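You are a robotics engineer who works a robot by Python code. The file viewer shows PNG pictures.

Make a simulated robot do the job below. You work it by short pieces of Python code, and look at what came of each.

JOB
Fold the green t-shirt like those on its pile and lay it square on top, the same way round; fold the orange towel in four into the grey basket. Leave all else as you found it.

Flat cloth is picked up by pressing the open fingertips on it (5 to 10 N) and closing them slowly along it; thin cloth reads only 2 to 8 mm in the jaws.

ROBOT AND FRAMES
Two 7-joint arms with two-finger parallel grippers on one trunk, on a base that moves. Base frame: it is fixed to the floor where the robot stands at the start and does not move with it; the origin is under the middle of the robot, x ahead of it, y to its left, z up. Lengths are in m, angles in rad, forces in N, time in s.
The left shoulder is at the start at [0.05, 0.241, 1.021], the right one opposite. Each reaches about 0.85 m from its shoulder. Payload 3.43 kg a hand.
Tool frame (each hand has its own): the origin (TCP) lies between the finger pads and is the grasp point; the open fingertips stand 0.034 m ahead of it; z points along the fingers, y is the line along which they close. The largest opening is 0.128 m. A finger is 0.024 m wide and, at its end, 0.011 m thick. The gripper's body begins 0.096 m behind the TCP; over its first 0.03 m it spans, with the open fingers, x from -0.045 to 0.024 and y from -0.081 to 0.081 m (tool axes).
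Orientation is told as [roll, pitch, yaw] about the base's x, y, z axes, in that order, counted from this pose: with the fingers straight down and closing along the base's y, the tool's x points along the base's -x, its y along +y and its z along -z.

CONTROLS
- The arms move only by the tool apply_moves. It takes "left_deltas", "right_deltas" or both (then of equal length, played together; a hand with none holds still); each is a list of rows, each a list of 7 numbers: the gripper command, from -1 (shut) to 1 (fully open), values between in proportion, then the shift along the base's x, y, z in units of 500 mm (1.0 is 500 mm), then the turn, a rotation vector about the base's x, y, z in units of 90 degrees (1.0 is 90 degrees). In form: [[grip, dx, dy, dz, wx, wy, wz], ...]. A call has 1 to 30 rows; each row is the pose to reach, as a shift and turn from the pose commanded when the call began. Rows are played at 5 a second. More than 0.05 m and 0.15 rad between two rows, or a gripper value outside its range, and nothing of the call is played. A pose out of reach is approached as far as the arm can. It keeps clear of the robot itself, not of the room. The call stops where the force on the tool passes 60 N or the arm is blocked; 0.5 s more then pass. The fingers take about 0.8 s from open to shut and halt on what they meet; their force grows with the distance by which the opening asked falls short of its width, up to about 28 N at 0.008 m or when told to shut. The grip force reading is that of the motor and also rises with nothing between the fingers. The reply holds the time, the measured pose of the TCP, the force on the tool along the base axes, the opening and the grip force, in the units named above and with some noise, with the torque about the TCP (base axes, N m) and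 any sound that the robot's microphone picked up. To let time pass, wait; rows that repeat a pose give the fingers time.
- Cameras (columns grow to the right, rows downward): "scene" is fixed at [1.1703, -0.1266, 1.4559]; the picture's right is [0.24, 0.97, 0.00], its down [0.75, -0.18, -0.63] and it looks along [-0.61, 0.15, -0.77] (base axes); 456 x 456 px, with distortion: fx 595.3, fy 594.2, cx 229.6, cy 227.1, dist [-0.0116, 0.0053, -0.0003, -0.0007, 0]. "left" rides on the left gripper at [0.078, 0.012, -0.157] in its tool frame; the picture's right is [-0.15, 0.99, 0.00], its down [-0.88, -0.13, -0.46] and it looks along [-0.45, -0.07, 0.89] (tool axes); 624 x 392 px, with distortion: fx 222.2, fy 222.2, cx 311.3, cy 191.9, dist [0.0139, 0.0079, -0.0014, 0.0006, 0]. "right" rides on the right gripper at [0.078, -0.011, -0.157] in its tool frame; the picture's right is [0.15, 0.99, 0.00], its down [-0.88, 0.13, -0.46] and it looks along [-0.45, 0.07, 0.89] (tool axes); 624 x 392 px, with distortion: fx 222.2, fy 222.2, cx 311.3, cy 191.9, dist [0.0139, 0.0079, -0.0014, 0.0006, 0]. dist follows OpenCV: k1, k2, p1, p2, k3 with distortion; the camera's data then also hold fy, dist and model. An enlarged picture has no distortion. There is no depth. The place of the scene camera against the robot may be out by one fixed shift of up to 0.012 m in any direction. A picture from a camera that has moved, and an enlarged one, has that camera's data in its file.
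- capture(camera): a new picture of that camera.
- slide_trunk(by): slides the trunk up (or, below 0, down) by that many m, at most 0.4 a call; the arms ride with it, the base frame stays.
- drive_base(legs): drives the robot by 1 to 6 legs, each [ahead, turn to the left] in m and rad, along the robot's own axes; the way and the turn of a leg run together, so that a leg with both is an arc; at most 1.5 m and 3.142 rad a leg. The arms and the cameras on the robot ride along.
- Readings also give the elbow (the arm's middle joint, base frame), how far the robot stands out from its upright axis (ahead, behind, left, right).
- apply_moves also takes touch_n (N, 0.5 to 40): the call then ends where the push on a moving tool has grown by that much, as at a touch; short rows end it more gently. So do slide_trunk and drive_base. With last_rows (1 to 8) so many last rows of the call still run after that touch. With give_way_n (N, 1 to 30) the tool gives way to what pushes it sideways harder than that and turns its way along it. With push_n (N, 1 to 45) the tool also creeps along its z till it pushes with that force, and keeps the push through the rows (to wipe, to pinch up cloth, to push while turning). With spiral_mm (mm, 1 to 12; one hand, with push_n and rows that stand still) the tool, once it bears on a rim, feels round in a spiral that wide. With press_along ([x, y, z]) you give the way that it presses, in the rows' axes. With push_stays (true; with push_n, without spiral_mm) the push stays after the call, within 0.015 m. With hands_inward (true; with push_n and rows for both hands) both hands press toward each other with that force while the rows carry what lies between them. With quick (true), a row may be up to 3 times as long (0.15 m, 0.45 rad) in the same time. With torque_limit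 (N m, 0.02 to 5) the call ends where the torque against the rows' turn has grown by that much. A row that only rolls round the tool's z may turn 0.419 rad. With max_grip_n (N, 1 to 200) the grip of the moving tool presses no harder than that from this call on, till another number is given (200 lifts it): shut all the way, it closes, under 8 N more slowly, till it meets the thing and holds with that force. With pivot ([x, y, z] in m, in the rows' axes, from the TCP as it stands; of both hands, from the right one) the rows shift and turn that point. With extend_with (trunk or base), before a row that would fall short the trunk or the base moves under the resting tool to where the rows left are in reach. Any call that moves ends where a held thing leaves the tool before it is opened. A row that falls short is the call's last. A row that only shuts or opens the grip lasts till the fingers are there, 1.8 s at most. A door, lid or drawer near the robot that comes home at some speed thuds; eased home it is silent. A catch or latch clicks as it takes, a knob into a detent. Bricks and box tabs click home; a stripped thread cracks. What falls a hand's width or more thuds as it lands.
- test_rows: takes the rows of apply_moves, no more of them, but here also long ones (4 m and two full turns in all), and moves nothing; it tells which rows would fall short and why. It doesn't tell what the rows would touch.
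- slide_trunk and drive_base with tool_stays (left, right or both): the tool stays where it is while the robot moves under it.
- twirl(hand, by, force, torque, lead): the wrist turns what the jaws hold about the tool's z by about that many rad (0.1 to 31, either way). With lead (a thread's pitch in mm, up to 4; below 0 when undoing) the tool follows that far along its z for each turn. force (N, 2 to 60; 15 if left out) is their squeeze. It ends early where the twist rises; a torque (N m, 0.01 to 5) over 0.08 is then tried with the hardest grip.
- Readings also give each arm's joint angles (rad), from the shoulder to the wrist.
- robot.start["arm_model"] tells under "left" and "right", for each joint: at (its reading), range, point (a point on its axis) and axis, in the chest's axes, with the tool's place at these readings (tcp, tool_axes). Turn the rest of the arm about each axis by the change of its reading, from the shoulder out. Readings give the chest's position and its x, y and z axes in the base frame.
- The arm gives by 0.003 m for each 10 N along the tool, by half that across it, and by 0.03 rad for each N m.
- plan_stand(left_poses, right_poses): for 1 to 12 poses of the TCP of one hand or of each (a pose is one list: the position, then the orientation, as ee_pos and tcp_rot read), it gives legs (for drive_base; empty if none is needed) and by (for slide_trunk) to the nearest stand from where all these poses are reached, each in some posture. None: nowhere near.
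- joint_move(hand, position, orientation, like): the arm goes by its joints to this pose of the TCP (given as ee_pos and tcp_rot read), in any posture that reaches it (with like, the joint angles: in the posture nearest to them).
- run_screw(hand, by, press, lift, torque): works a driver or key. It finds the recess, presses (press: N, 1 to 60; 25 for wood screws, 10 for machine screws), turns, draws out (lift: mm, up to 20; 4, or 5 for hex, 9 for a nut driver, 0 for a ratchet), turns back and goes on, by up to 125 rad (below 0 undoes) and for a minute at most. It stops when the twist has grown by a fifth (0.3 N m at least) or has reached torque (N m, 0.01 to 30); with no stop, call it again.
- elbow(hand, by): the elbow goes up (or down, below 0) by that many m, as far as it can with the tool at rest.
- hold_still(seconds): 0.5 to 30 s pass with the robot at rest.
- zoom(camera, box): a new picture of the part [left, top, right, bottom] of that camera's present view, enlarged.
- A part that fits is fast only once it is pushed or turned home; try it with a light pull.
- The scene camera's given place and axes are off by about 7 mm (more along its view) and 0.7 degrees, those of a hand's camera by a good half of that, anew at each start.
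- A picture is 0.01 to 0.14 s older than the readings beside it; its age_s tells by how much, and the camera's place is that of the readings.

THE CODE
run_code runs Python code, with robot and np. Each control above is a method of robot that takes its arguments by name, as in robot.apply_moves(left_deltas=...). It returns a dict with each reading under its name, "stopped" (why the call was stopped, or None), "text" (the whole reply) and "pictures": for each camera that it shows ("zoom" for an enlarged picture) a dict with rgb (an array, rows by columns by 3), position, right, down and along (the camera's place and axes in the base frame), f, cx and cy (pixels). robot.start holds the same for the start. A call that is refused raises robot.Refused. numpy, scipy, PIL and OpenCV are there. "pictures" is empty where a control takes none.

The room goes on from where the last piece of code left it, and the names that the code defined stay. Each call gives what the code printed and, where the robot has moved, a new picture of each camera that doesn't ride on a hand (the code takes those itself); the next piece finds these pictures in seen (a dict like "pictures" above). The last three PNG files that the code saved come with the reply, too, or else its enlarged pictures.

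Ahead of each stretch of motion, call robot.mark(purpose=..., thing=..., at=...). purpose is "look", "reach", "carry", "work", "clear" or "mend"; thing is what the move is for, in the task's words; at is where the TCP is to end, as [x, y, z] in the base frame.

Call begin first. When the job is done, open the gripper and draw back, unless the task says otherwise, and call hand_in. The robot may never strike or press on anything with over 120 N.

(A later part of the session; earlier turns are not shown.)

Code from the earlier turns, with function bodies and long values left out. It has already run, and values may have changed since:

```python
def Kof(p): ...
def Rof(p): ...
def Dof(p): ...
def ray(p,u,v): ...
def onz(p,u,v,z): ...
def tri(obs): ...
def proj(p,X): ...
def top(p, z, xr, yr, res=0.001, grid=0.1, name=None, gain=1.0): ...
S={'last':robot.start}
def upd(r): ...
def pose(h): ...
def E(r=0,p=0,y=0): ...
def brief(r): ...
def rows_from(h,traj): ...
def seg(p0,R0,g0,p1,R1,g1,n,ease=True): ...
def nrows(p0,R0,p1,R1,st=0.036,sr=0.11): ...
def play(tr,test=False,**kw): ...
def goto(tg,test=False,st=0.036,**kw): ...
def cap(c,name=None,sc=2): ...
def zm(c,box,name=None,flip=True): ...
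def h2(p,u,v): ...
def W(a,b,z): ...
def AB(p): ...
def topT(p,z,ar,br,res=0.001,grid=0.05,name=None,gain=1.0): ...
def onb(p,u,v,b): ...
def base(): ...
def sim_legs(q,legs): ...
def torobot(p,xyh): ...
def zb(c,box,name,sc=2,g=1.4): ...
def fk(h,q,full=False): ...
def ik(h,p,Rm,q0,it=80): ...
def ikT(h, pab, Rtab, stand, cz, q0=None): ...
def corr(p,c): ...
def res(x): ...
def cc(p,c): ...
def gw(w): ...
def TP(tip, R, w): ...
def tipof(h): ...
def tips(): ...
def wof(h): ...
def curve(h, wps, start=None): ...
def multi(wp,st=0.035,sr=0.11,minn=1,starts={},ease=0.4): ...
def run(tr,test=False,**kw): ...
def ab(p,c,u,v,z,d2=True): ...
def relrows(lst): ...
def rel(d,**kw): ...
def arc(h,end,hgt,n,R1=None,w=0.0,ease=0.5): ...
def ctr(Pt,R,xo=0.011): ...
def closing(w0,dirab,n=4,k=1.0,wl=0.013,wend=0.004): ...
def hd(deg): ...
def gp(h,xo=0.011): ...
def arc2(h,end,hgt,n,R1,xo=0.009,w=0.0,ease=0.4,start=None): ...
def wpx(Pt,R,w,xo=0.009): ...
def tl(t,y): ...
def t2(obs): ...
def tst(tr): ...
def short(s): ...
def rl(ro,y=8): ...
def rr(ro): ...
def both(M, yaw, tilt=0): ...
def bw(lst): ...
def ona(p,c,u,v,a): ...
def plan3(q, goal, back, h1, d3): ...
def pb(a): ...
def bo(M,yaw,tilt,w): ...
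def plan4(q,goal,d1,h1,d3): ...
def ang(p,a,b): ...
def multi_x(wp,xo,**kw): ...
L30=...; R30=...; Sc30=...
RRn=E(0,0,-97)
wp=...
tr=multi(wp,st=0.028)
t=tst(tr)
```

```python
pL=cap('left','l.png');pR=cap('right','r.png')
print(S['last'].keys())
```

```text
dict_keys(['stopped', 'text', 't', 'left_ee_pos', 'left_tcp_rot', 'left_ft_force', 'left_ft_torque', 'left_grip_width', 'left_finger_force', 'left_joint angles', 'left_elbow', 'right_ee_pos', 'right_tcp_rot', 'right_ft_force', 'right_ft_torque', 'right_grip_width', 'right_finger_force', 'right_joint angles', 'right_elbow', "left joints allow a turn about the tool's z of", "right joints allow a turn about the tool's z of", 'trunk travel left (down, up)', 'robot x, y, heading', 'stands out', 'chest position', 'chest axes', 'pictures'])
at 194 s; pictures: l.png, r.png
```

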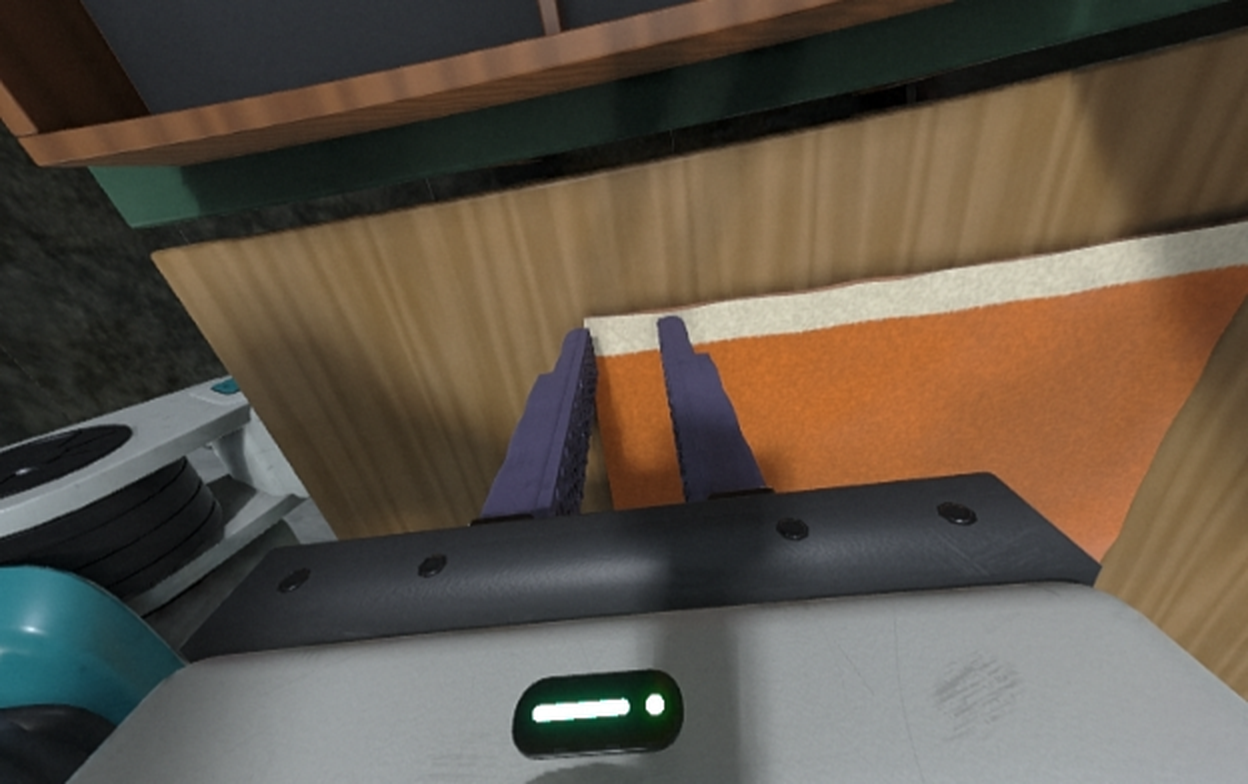

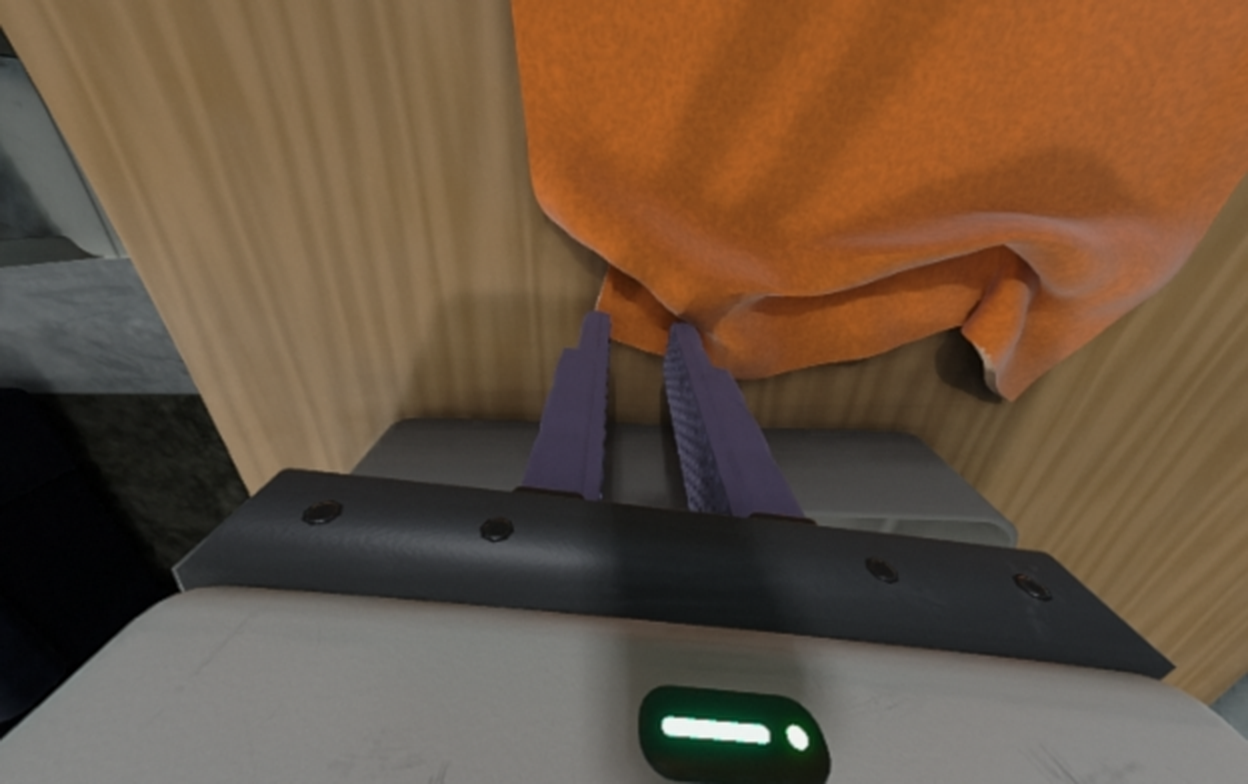

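```python
robot.mark(purpose='reach',thing='orange towel',at=[float(x) for x in W(0.2027,-0.0577,0.818)])
r=rel({'left':[(0.028,0.001,0,-0.009),(0.028,0.002,0,-0.015),(0.028,0.002,0,-0.016),(0.028,0.002,0,-0.016),(0.028,0.002,0,-0.016)],
       'right':[(0.026,0,0,-0.011),(0.026,0,0,-0.018),(0.026,0,0,-0.020),(0.026,0,0,-0.020),(0.026,0,0,-0.020)]},push_n=8,press_along=[0,0,-1])
pL=zb('left',[250,110,390,200],'zl.png');pR=zb('right',[250,110,390,200],'zr.png')
```

```text
t 195.6 stopped None
  left [0.7414 0.2497 0.8173] [  0.2  -0.1 -75.8] F [-0.8, 1.0, 9.4] w 0.0274 ff 0.1
  right [ 0.8745 -0.1612  0.8187] [  0.3   0.2 -82.4] F [-1.7, -1.1, 8.2] w 0.026 ff 0.1
   ["left joints allow a turn about the tool's z of: [2.443, -3.491]", "right joints allow a turn about the tool's z of: [0.175, -5.76]", 'robot x, y, heading: [0.4064, -0.0963, 0.203]']
  tip left [ 0.2034 -0.0581  0.7833] [  0.2  -0.1 -90.3]
  tip right [ 0.2295 -0.4891  0.7847] [  0.3   0.2 -96.9]
at 196 s; pictures: scene, zl.png, zr.png
```

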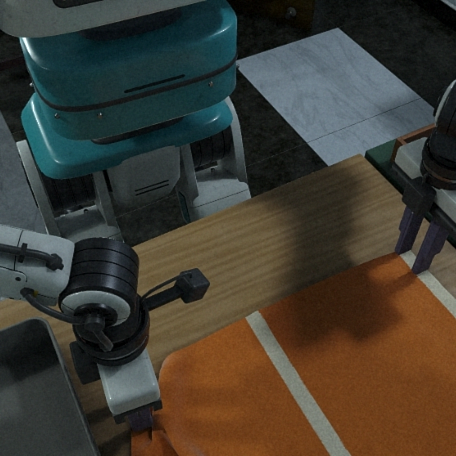

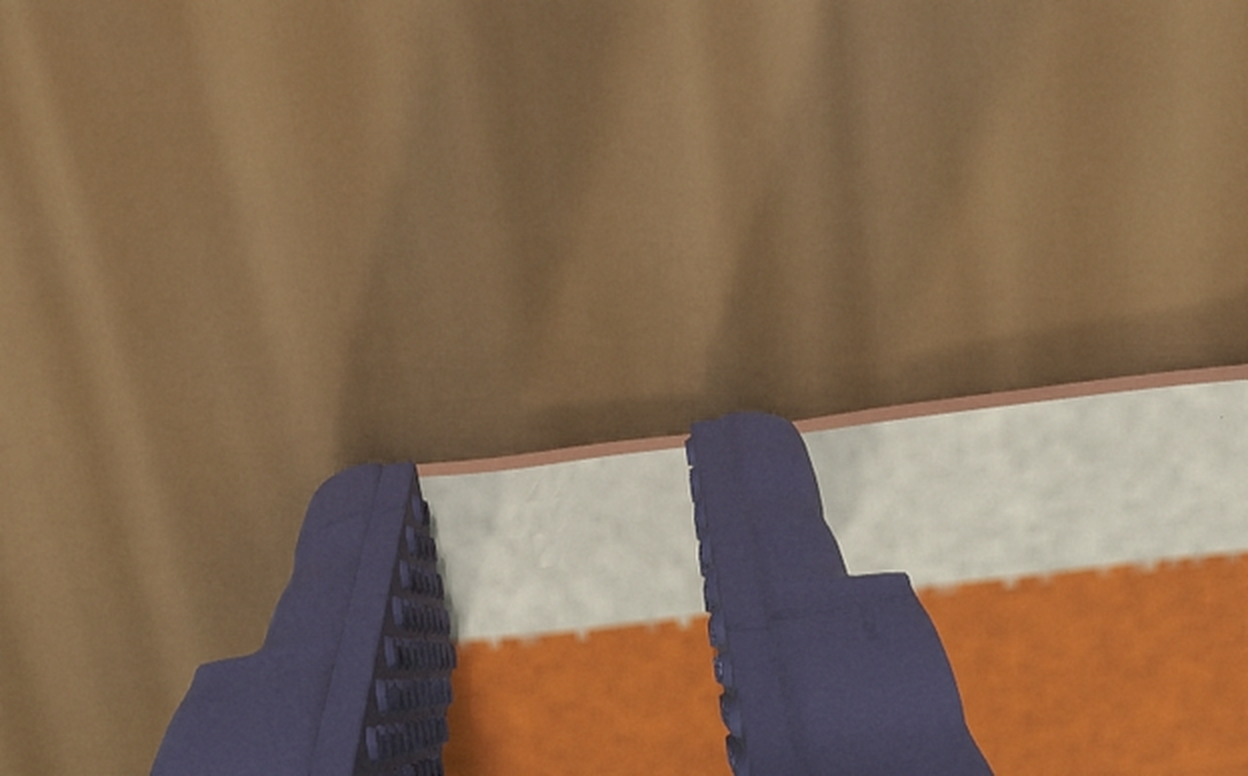

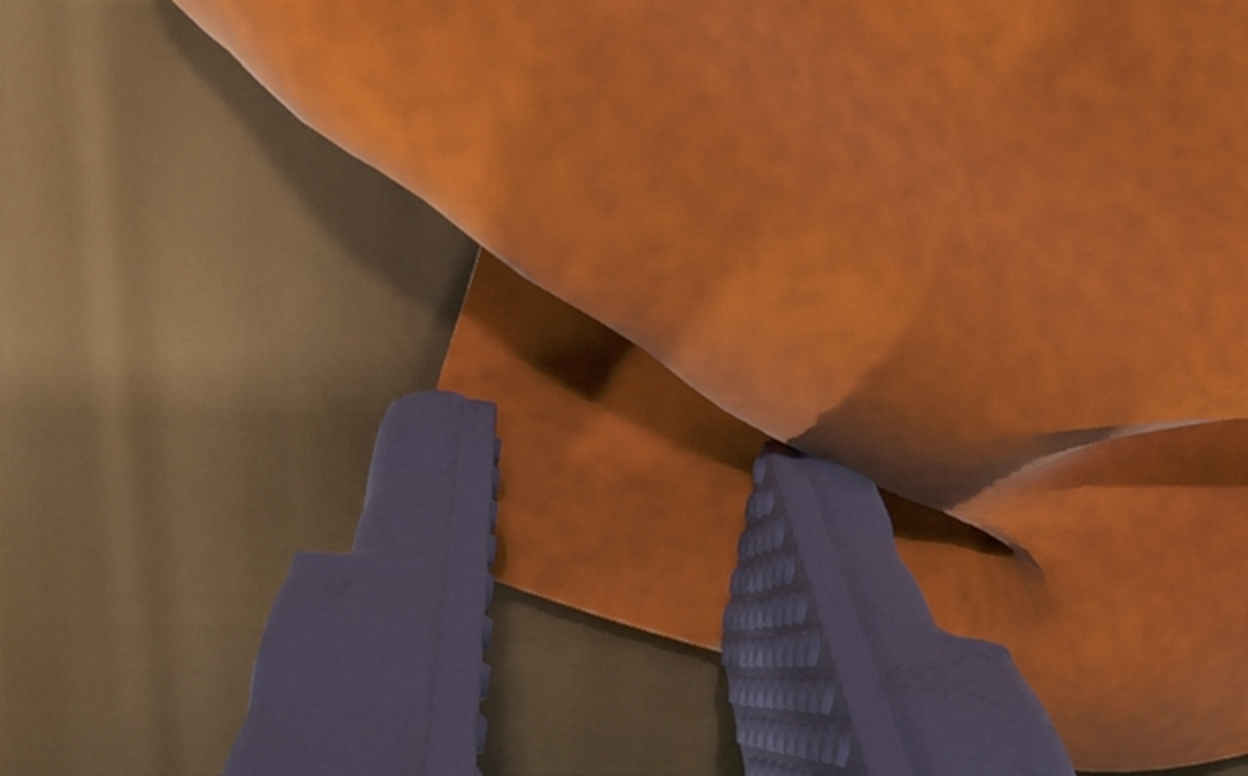

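```python
r=rel({'left':closing(0.028,(1,0)),'right':closing(0.026,hd(-7))},push_n=7,press_along=[0,0,-1])
pL=zb('left',[250,110,390,200],'zl.png');pR=zb('right',[250,110,390,200],'zr.png')
```

```text
t 197.5 stopped None
  left [0.7524 0.2527 0.8177] [ -0.1  -0.4 -75.9] F [0.2, 0.1, 5.3] w 0.008 ff 20.6
  right [ 0.8848 -0.1593  0.8179] [ -0.2   0.3 -82.3] F [-2.8, -0.8, 5.9] w 0.0034 ff 28.3
   ["left joints allow a turn about the tool's z of: [2.443, -3.491]", "right joints allow a turn about the tool's z of: [0.175, -5.76]", 'robot x, y, heading: [0.4064, -0.0963, 0.203]']
  tip left [ 0.2147 -0.0581  0.7837] [ -0.1  -0.4 -90.4]
  tip right [ 0.2397 -0.4898  0.7839] [ -0.2   0.3 -96.8]
at 198 s; pictures: scene, zl.png, zr.png
```

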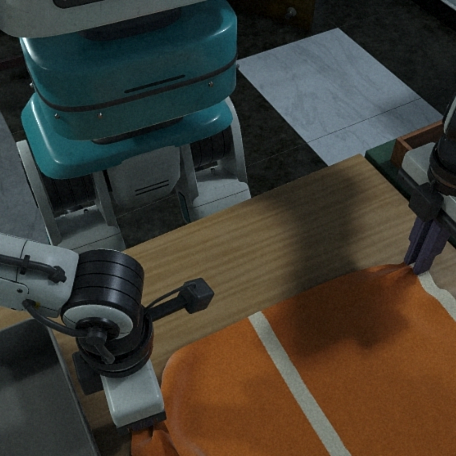

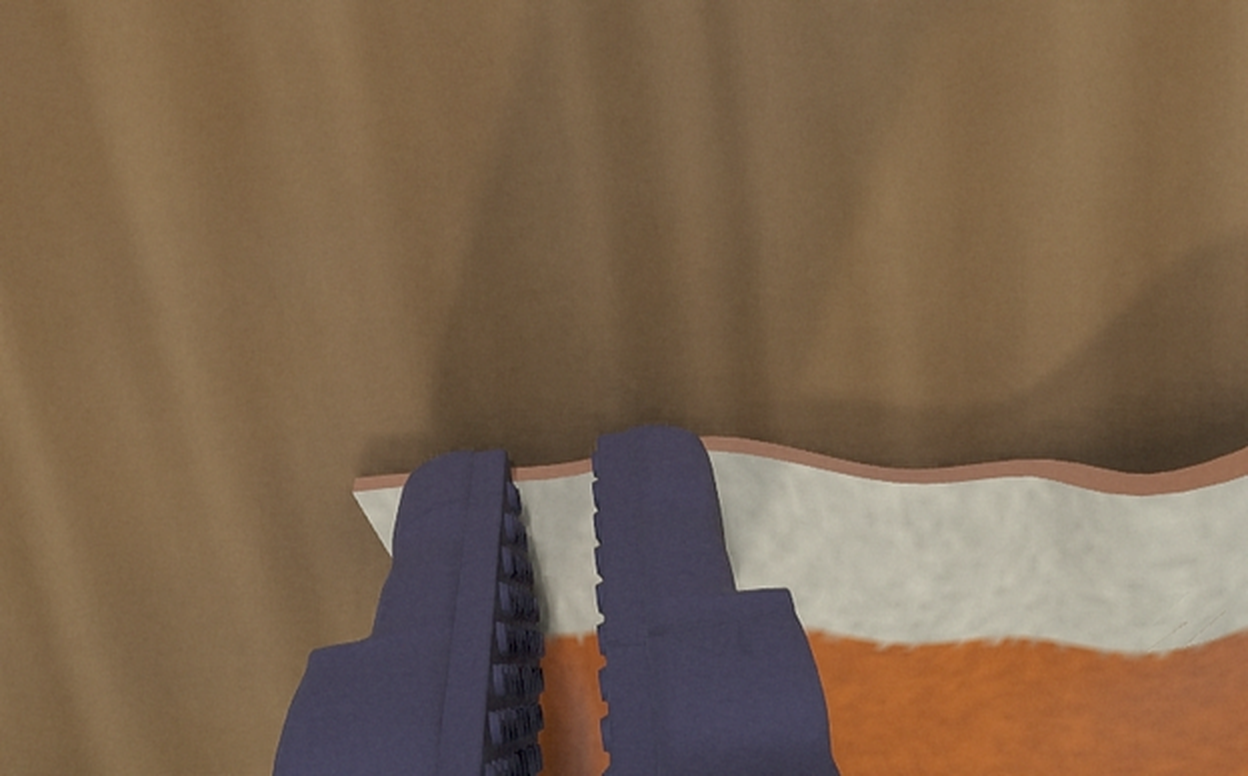

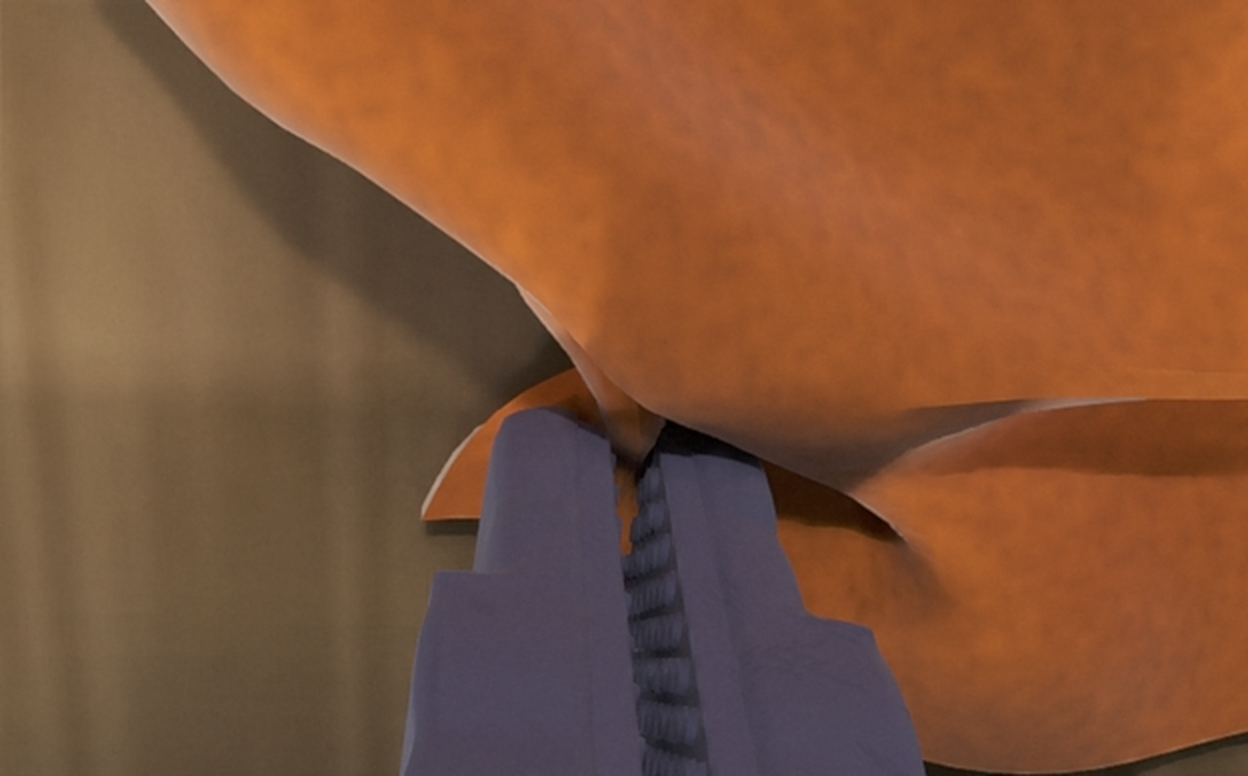

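```python
r=robot.capture(camera='left'); print(r['text'][:900])
pL=zb('left',[270,130,370,195],'zl.png');pR=zb('right',[250,110,390,200],'zr.png')
ps=zb('scene',[370,210,456,300],'zs.png')
```

```text
taken
at 198 s; pictures: zl.png, zr.png, zs.png
```

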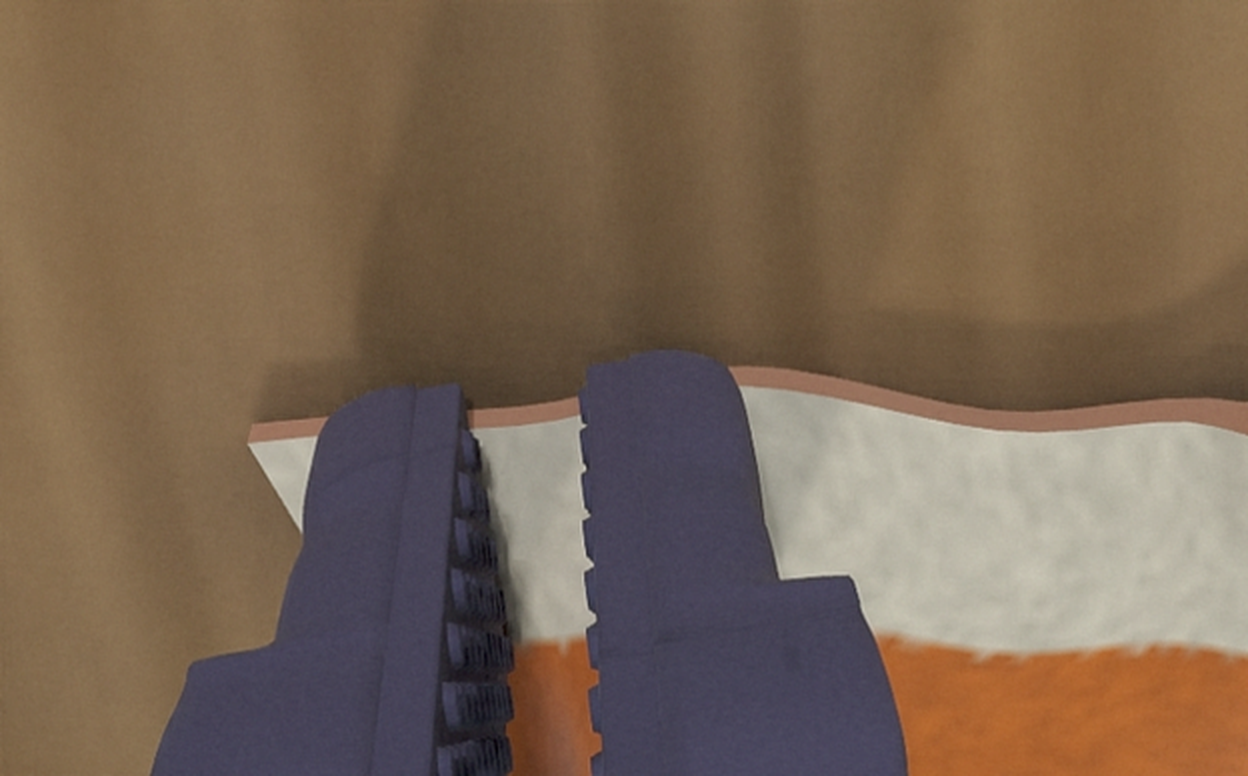

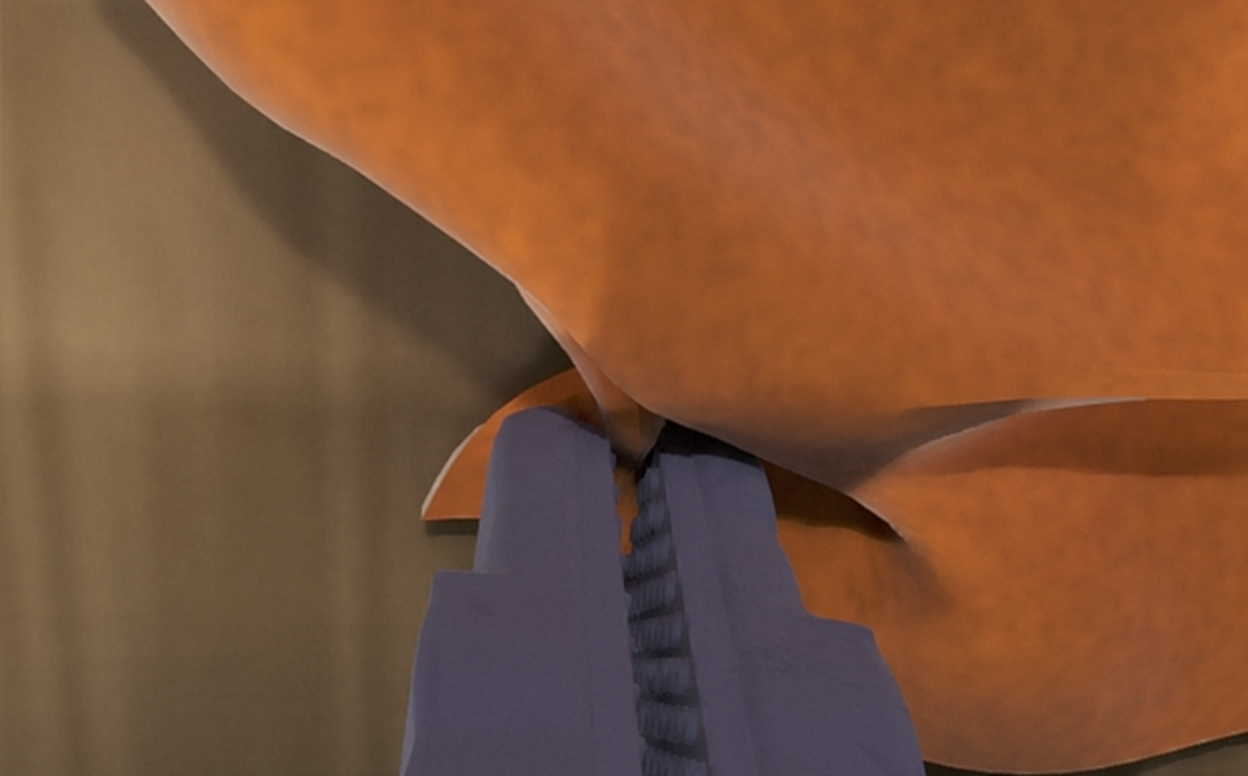

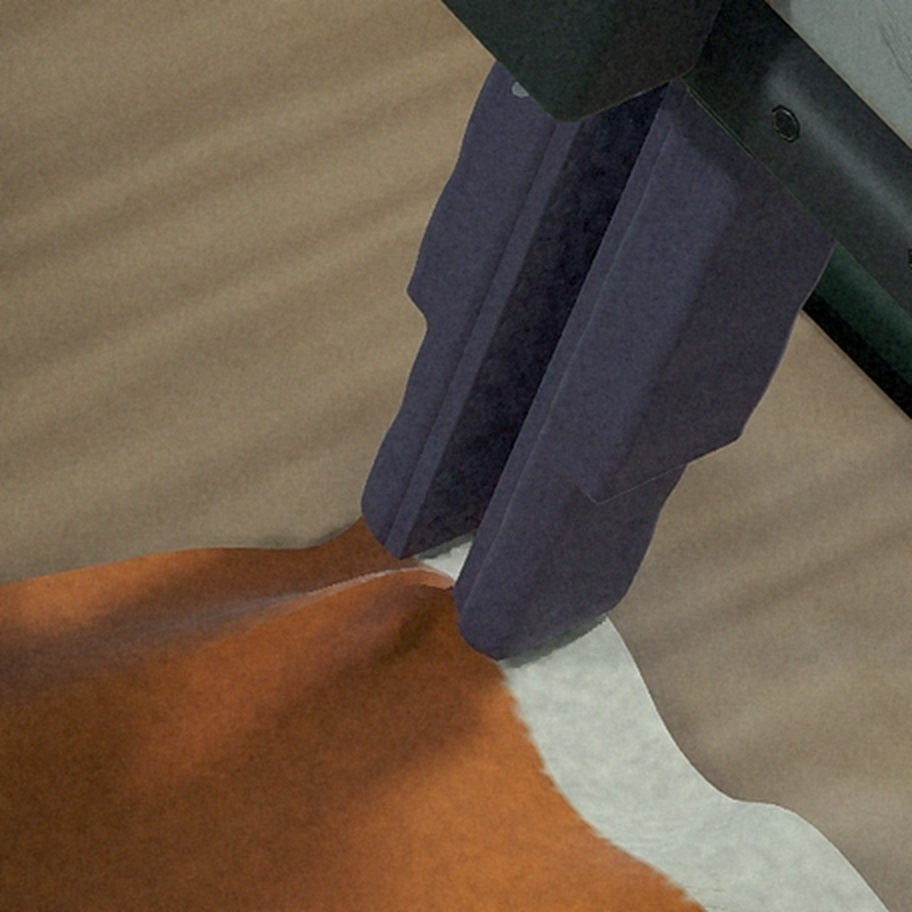

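```python
wp={'left':[((0.214,-0.057,0.82),E(0,0,-90),0),((0.208,-0.050,0.88),E(0,0,-90),0)],
    'right':[((0.236,-0.491,0.82),E(0,0,-95),0),((0.215,-0.497,0.88),E(0,0,-90),0)]}
tr=multi(wp,st=0.025);print(len(tr['left']),short(tst(tr)))
robot.mark(purpose='work',thing='orange towel',at=[float(x) for x in W(0.208,-0.05,0.914)])
r=run(tr)
pL=cap('left','l.png');pR=cap('right','r.png');ps=cap('scene','s.png')
```

```text
5 every row is in reach
t 199.0 stopped None
  left [0.7438 0.2591 0.912 ] [ -0.1   0.3 -75.4] F [0.7, 0.7, -1.1] w 0.0077 ff 19.6
  right [ 0.8633 -0.1723  0.9112] [  0.   -0.5 -75.9] F [-0.6, 0.8, -0.7] w 0.0032 ff 27.9
   ["left joints allow a turn about the tool's z of: [2.443, -3.491]", "right joints allow a turn about the tool's z of: [0.349, -5.585]", 'robot x, y, heading: [0.4064, -0.0963, 0.203]']
  tip left [ 0.2079 -0.0494  0.878 ] [ -0.1   0.3 -89.9]
  tip right [ 0.2157 -0.4974  0.8772] [  0.   -0.5 -90.4]
at 200 s; pictures: scene, l.png, r.png, s.png
```

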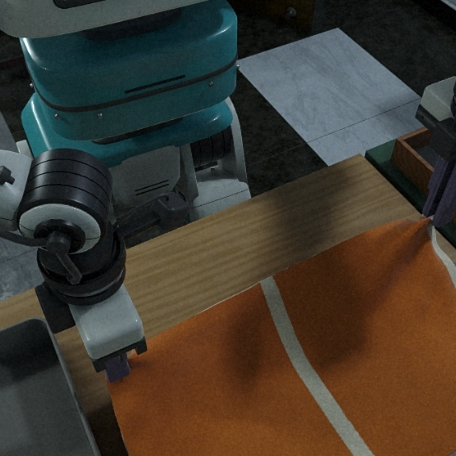

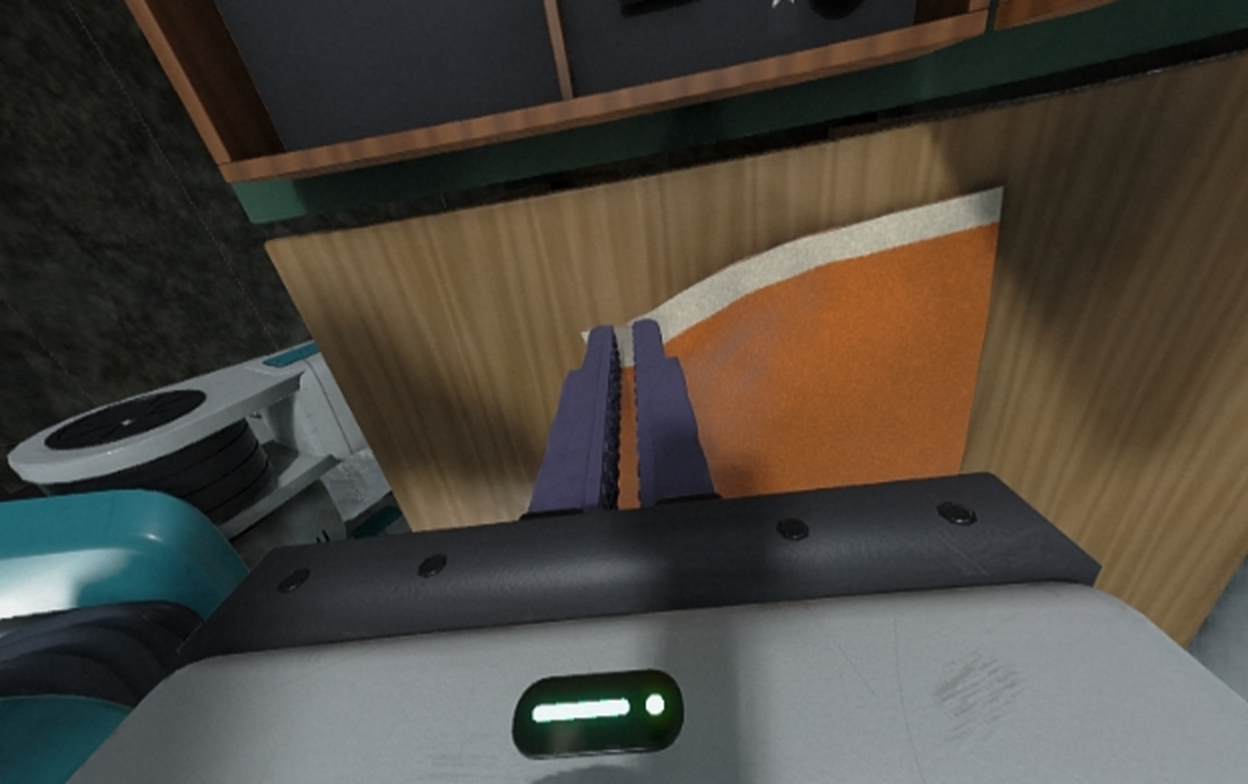

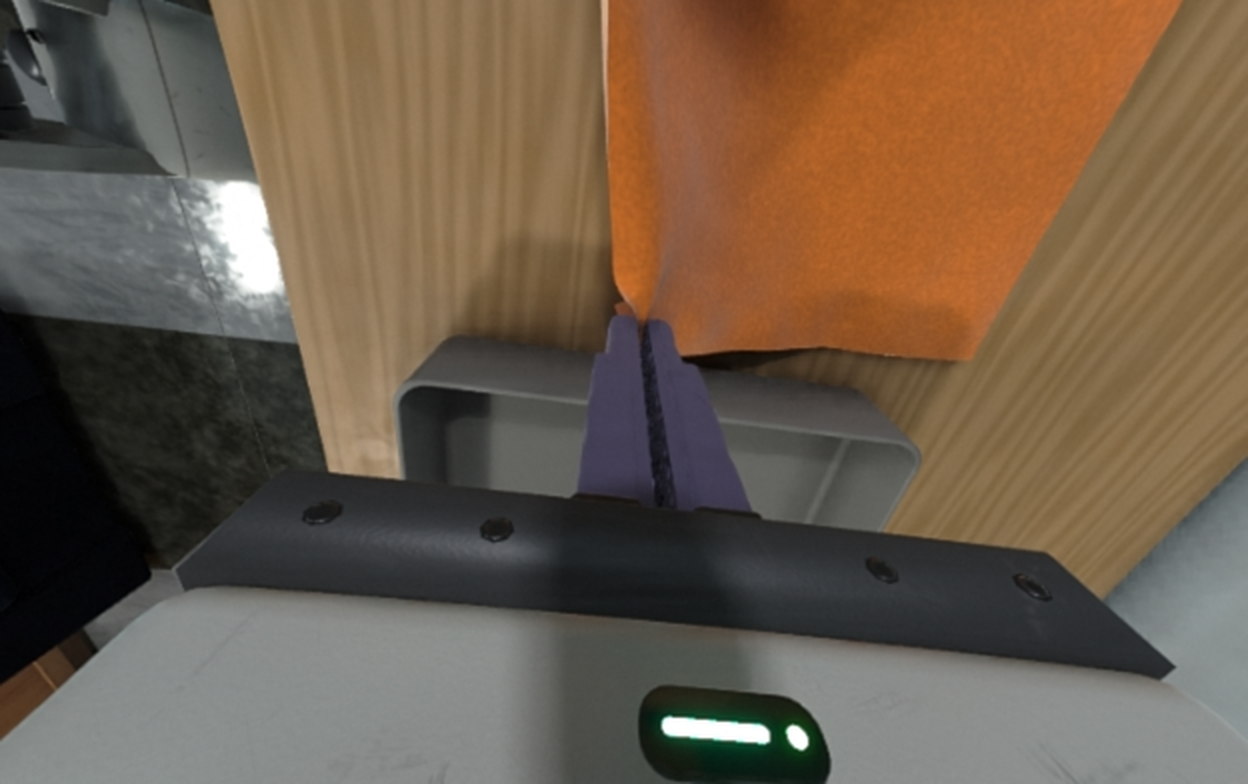

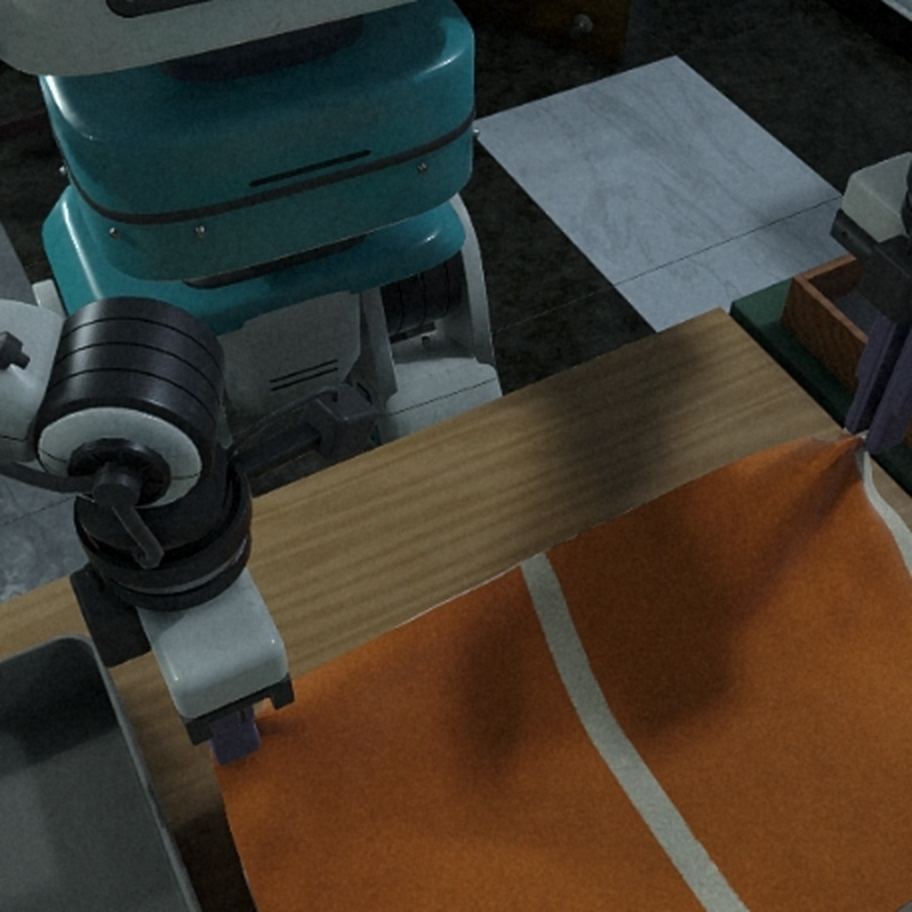

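```python
wp={'left':[((0.185,-0.043,0.98),E(0,0,-90),0),((0.145,-0.036,1.09),E(0,0,-90),0)],
    'right':[((0.187,-0.500,0.98),E(0,0,-87),0),((0.145,-0.502,1.09),E(0,0,-85),0)]}
tr=multi(wp,st=0.03);print(len(tr['left']),short(tst(tr)))
```

```text
8 every row is in reach
at 200 s; pictures: scene
```

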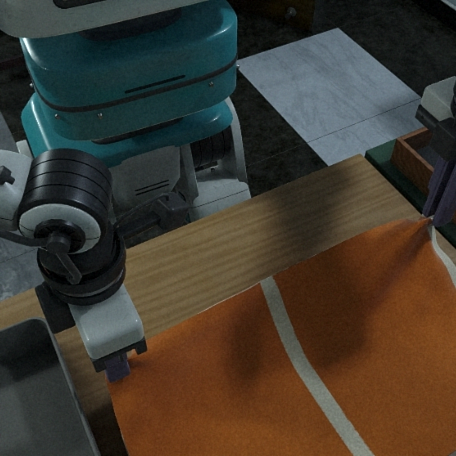

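```python
print(ab(pL,'left',1002,187,0.783),ab(pR,'right',973,359,0.783),ab(pR,'right',1178,2,0.783),ab(pL,'left',962,470,0.783))
z1=zb('right',[270,120,380,190],'zr.png');z2=zb('scene',[70,320,180,430],'zs.png')
```

```text
[ 0.4317 -0.0195  0.783 ] [ 0.4588 -0.5149  0.783 ] [ 0.4537 -0.3285  0.783 ] [ 0.4503 -0.2275  0.783 ]
at 200 s; pictures: zr.png, zs.png
```

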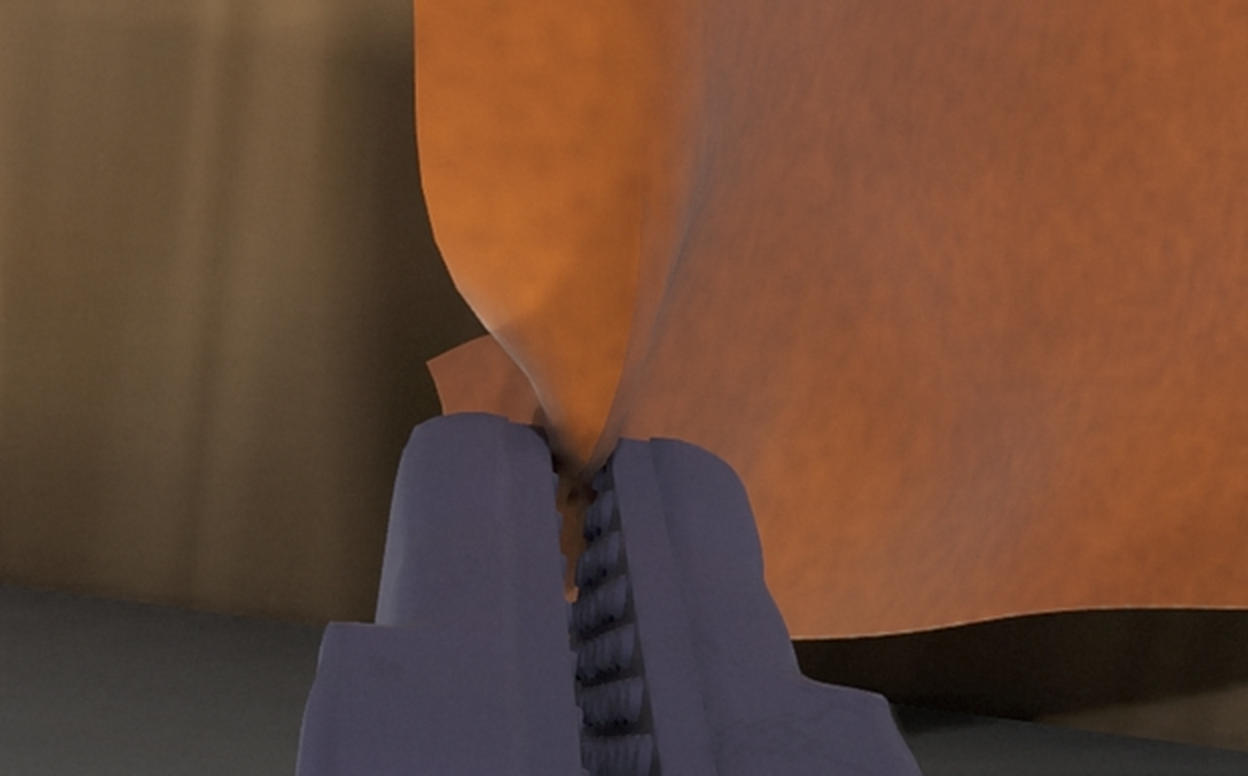

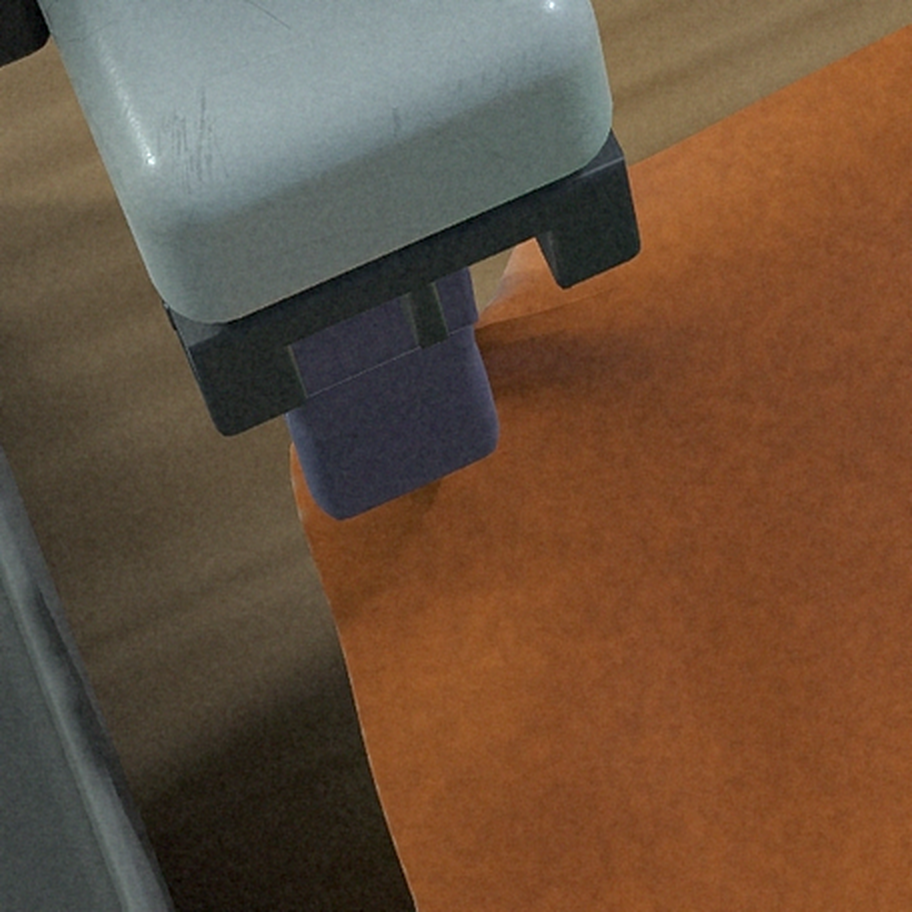

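```python
wp={'left':[((0.185,-0.043,0.98),E(0,0,-90),0),((0.145,-0.036,1.09),E(0,0,-90),0)],
    'right':[((0.187,-0.499,0.98),E(0,0,-87),0),((0.145,-0.500,1.09),E(0,0,-85),0)]}
tr=multi(wp,st=0.028)
robot.mark(purpose='work',thing='orange towel',at=[float(x) for x in W(0.145,-0.036,1.124)])
r=run(tr)
pL=cap('left','l.png');pR=cap('right','r.png');ps=cap('scene','s.png')
```

```text
t 201.9 stopped None
  left [0.6793 0.2568 1.1241] [ -0.1  -0.2 -75.4] F [-0.4, -1.1, 0.1] w 0.0077 ff 19.7
  right [ 0.7949 -0.1929  1.124 ] [  0.1   0.3 -70.2] F [0.6, 0.1, -1.6] w 0.0031 ff 28.5
   ["left joints allow a turn about the tool's z of: [2.443, -3.665]", "right joints allow a turn about the tool's z of: [0.698, -5.76]", 'robot x, y, heading: [0.4064, -0.0963, 0.203]']
  tip left [ 0.1449 -0.0358  1.0901] [ -0.1  -0.2 -89.9]
  tip right [ 0.1444 -0.4998  1.09  ] [  0.1   0.3 -84.7]
at 204 s; pictures: scene, l.png, r.png, s.png
```

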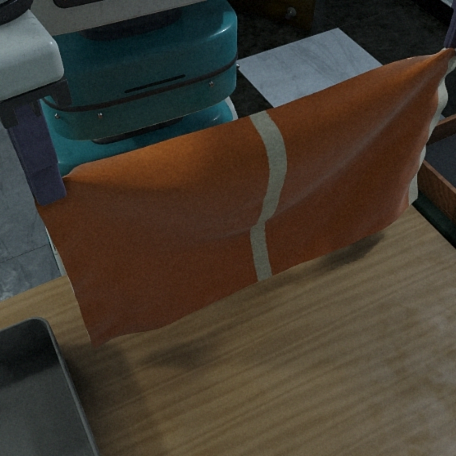

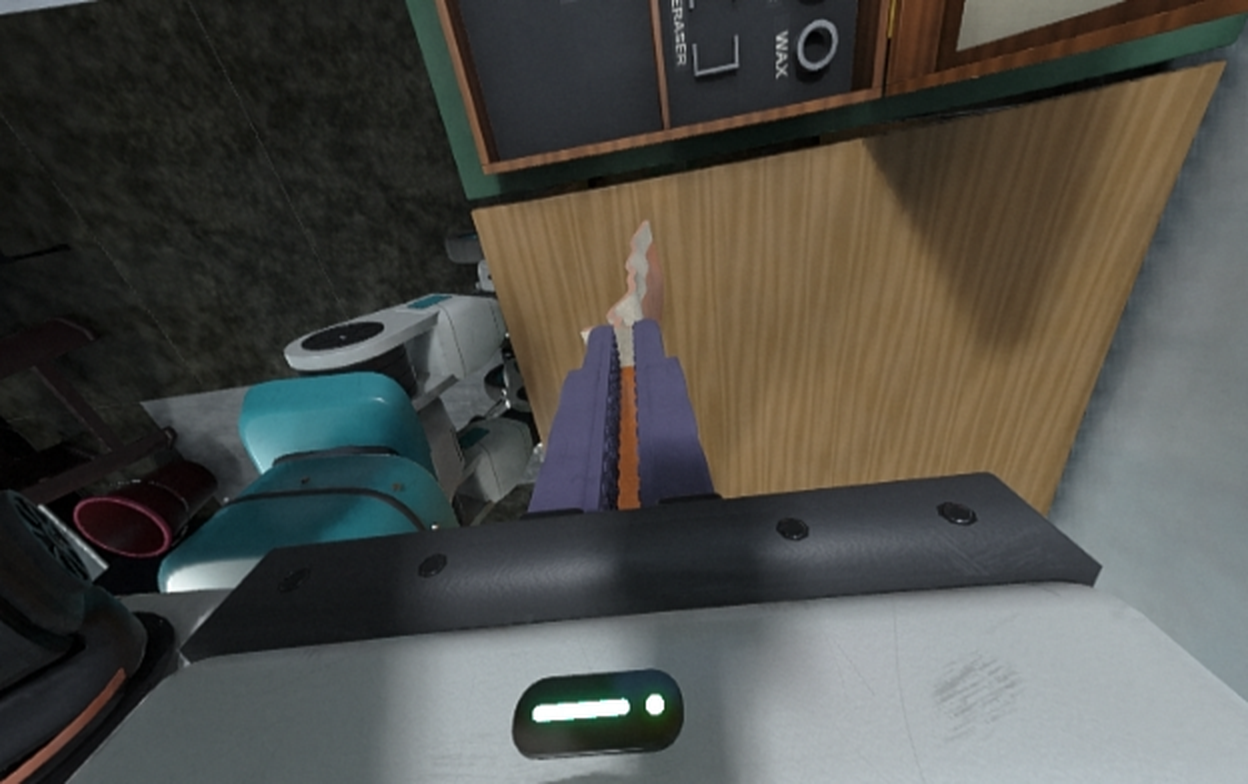

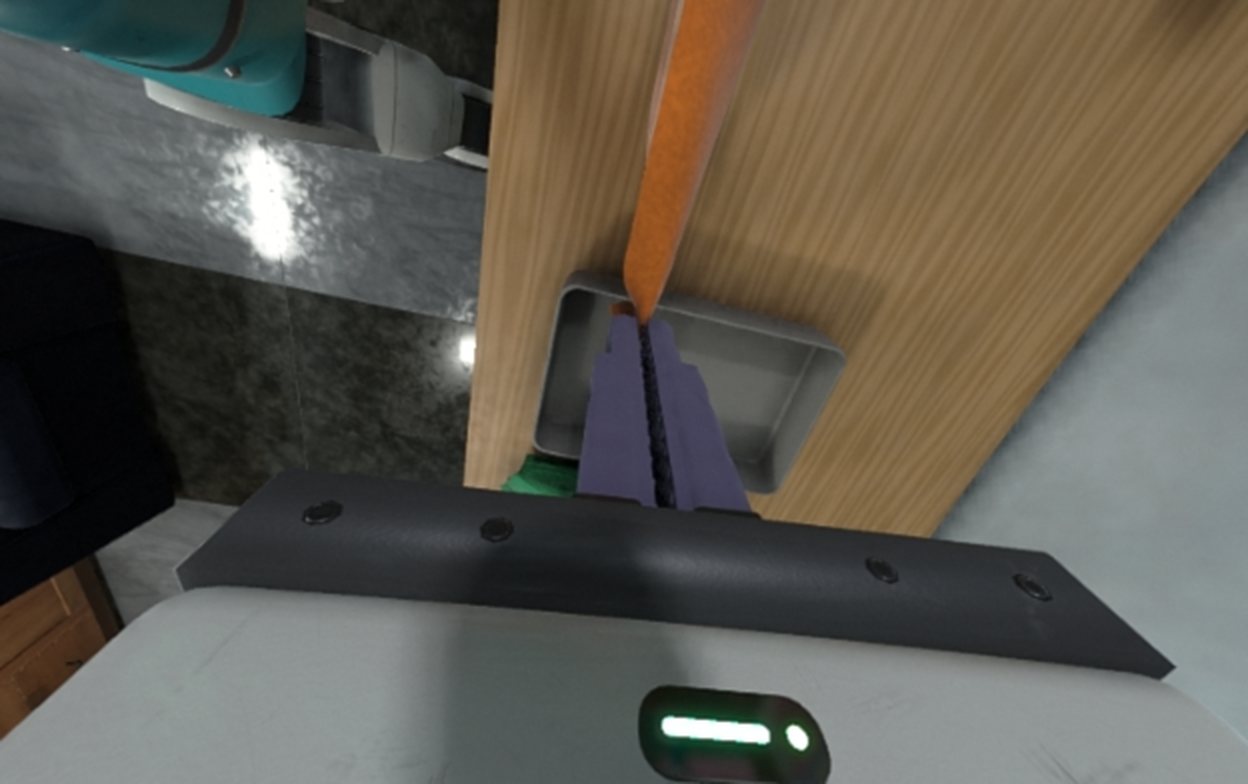

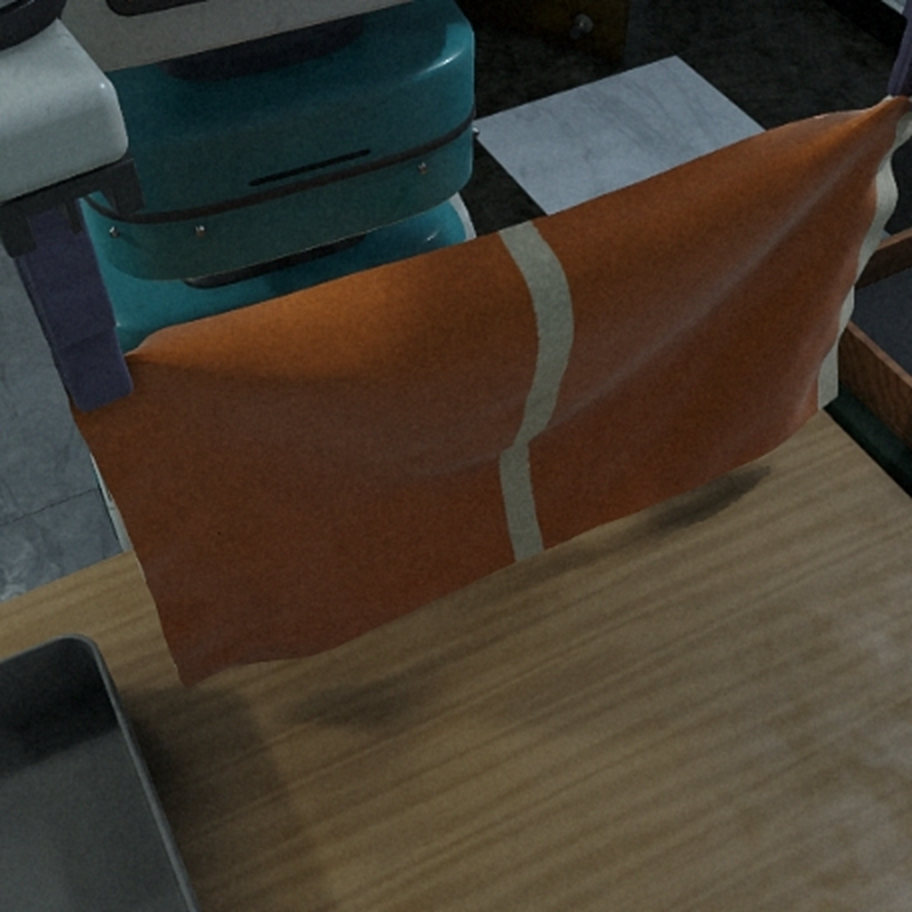

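```python
path=[(0.168,1.050),(0.230,1.000),(0.300,0.950),(0.362,0.905)]
ys=[-86,-88,-90,-90]
wp={'left':[((a,-0.033,z),E(0,0,-90),0) for a,z in path],
    'right':[((a,-0.501,z),E(0,0,y),0) for (a,z),y in zip(path,ys)]}
tr=multi(wp,st=0.025);print(len(tr['left']),short(tst(tr)))
robot.mark(purpose='work',thing='orange towel',at=[float(x) for x in W(0.362,-0.033,0.939)])
r=run(tr)
pL=cap('left','l.png');pR=cap('right','r.png');ps=cap('scene','s.png')
```

```text
12 every row is in reach
t 209.0 stopped None
  left [0.8887 0.3133 0.9388] [  0.1   0.2 -75.5] F [0.5, -0.8, -0.7] w 0.0077 ff 20.1
  right [ 1.006  -0.1393  0.9391] [ -0.4  -0.1 -75.3] F [-1.4, 1.3, -1.2] w 0.0031 ff 28.0
   ["left joints allow a turn about the tool's z of: [1.92, -4.014]", "right joints allow a turn about the tool's z of: [0.698, -5.236]", 'robot x, y, heading: [0.4064, -0.0963, 0.203]']
  tip left [ 0.3619 -0.0333  0.9048] [  0.1   0.2 -90. ]
  tip right [ 0.3619 -0.501   0.9051] [ -0.4  -0.1 -89.8]
at 209 s; pictures: scene, l.png, r.png, s.png
```

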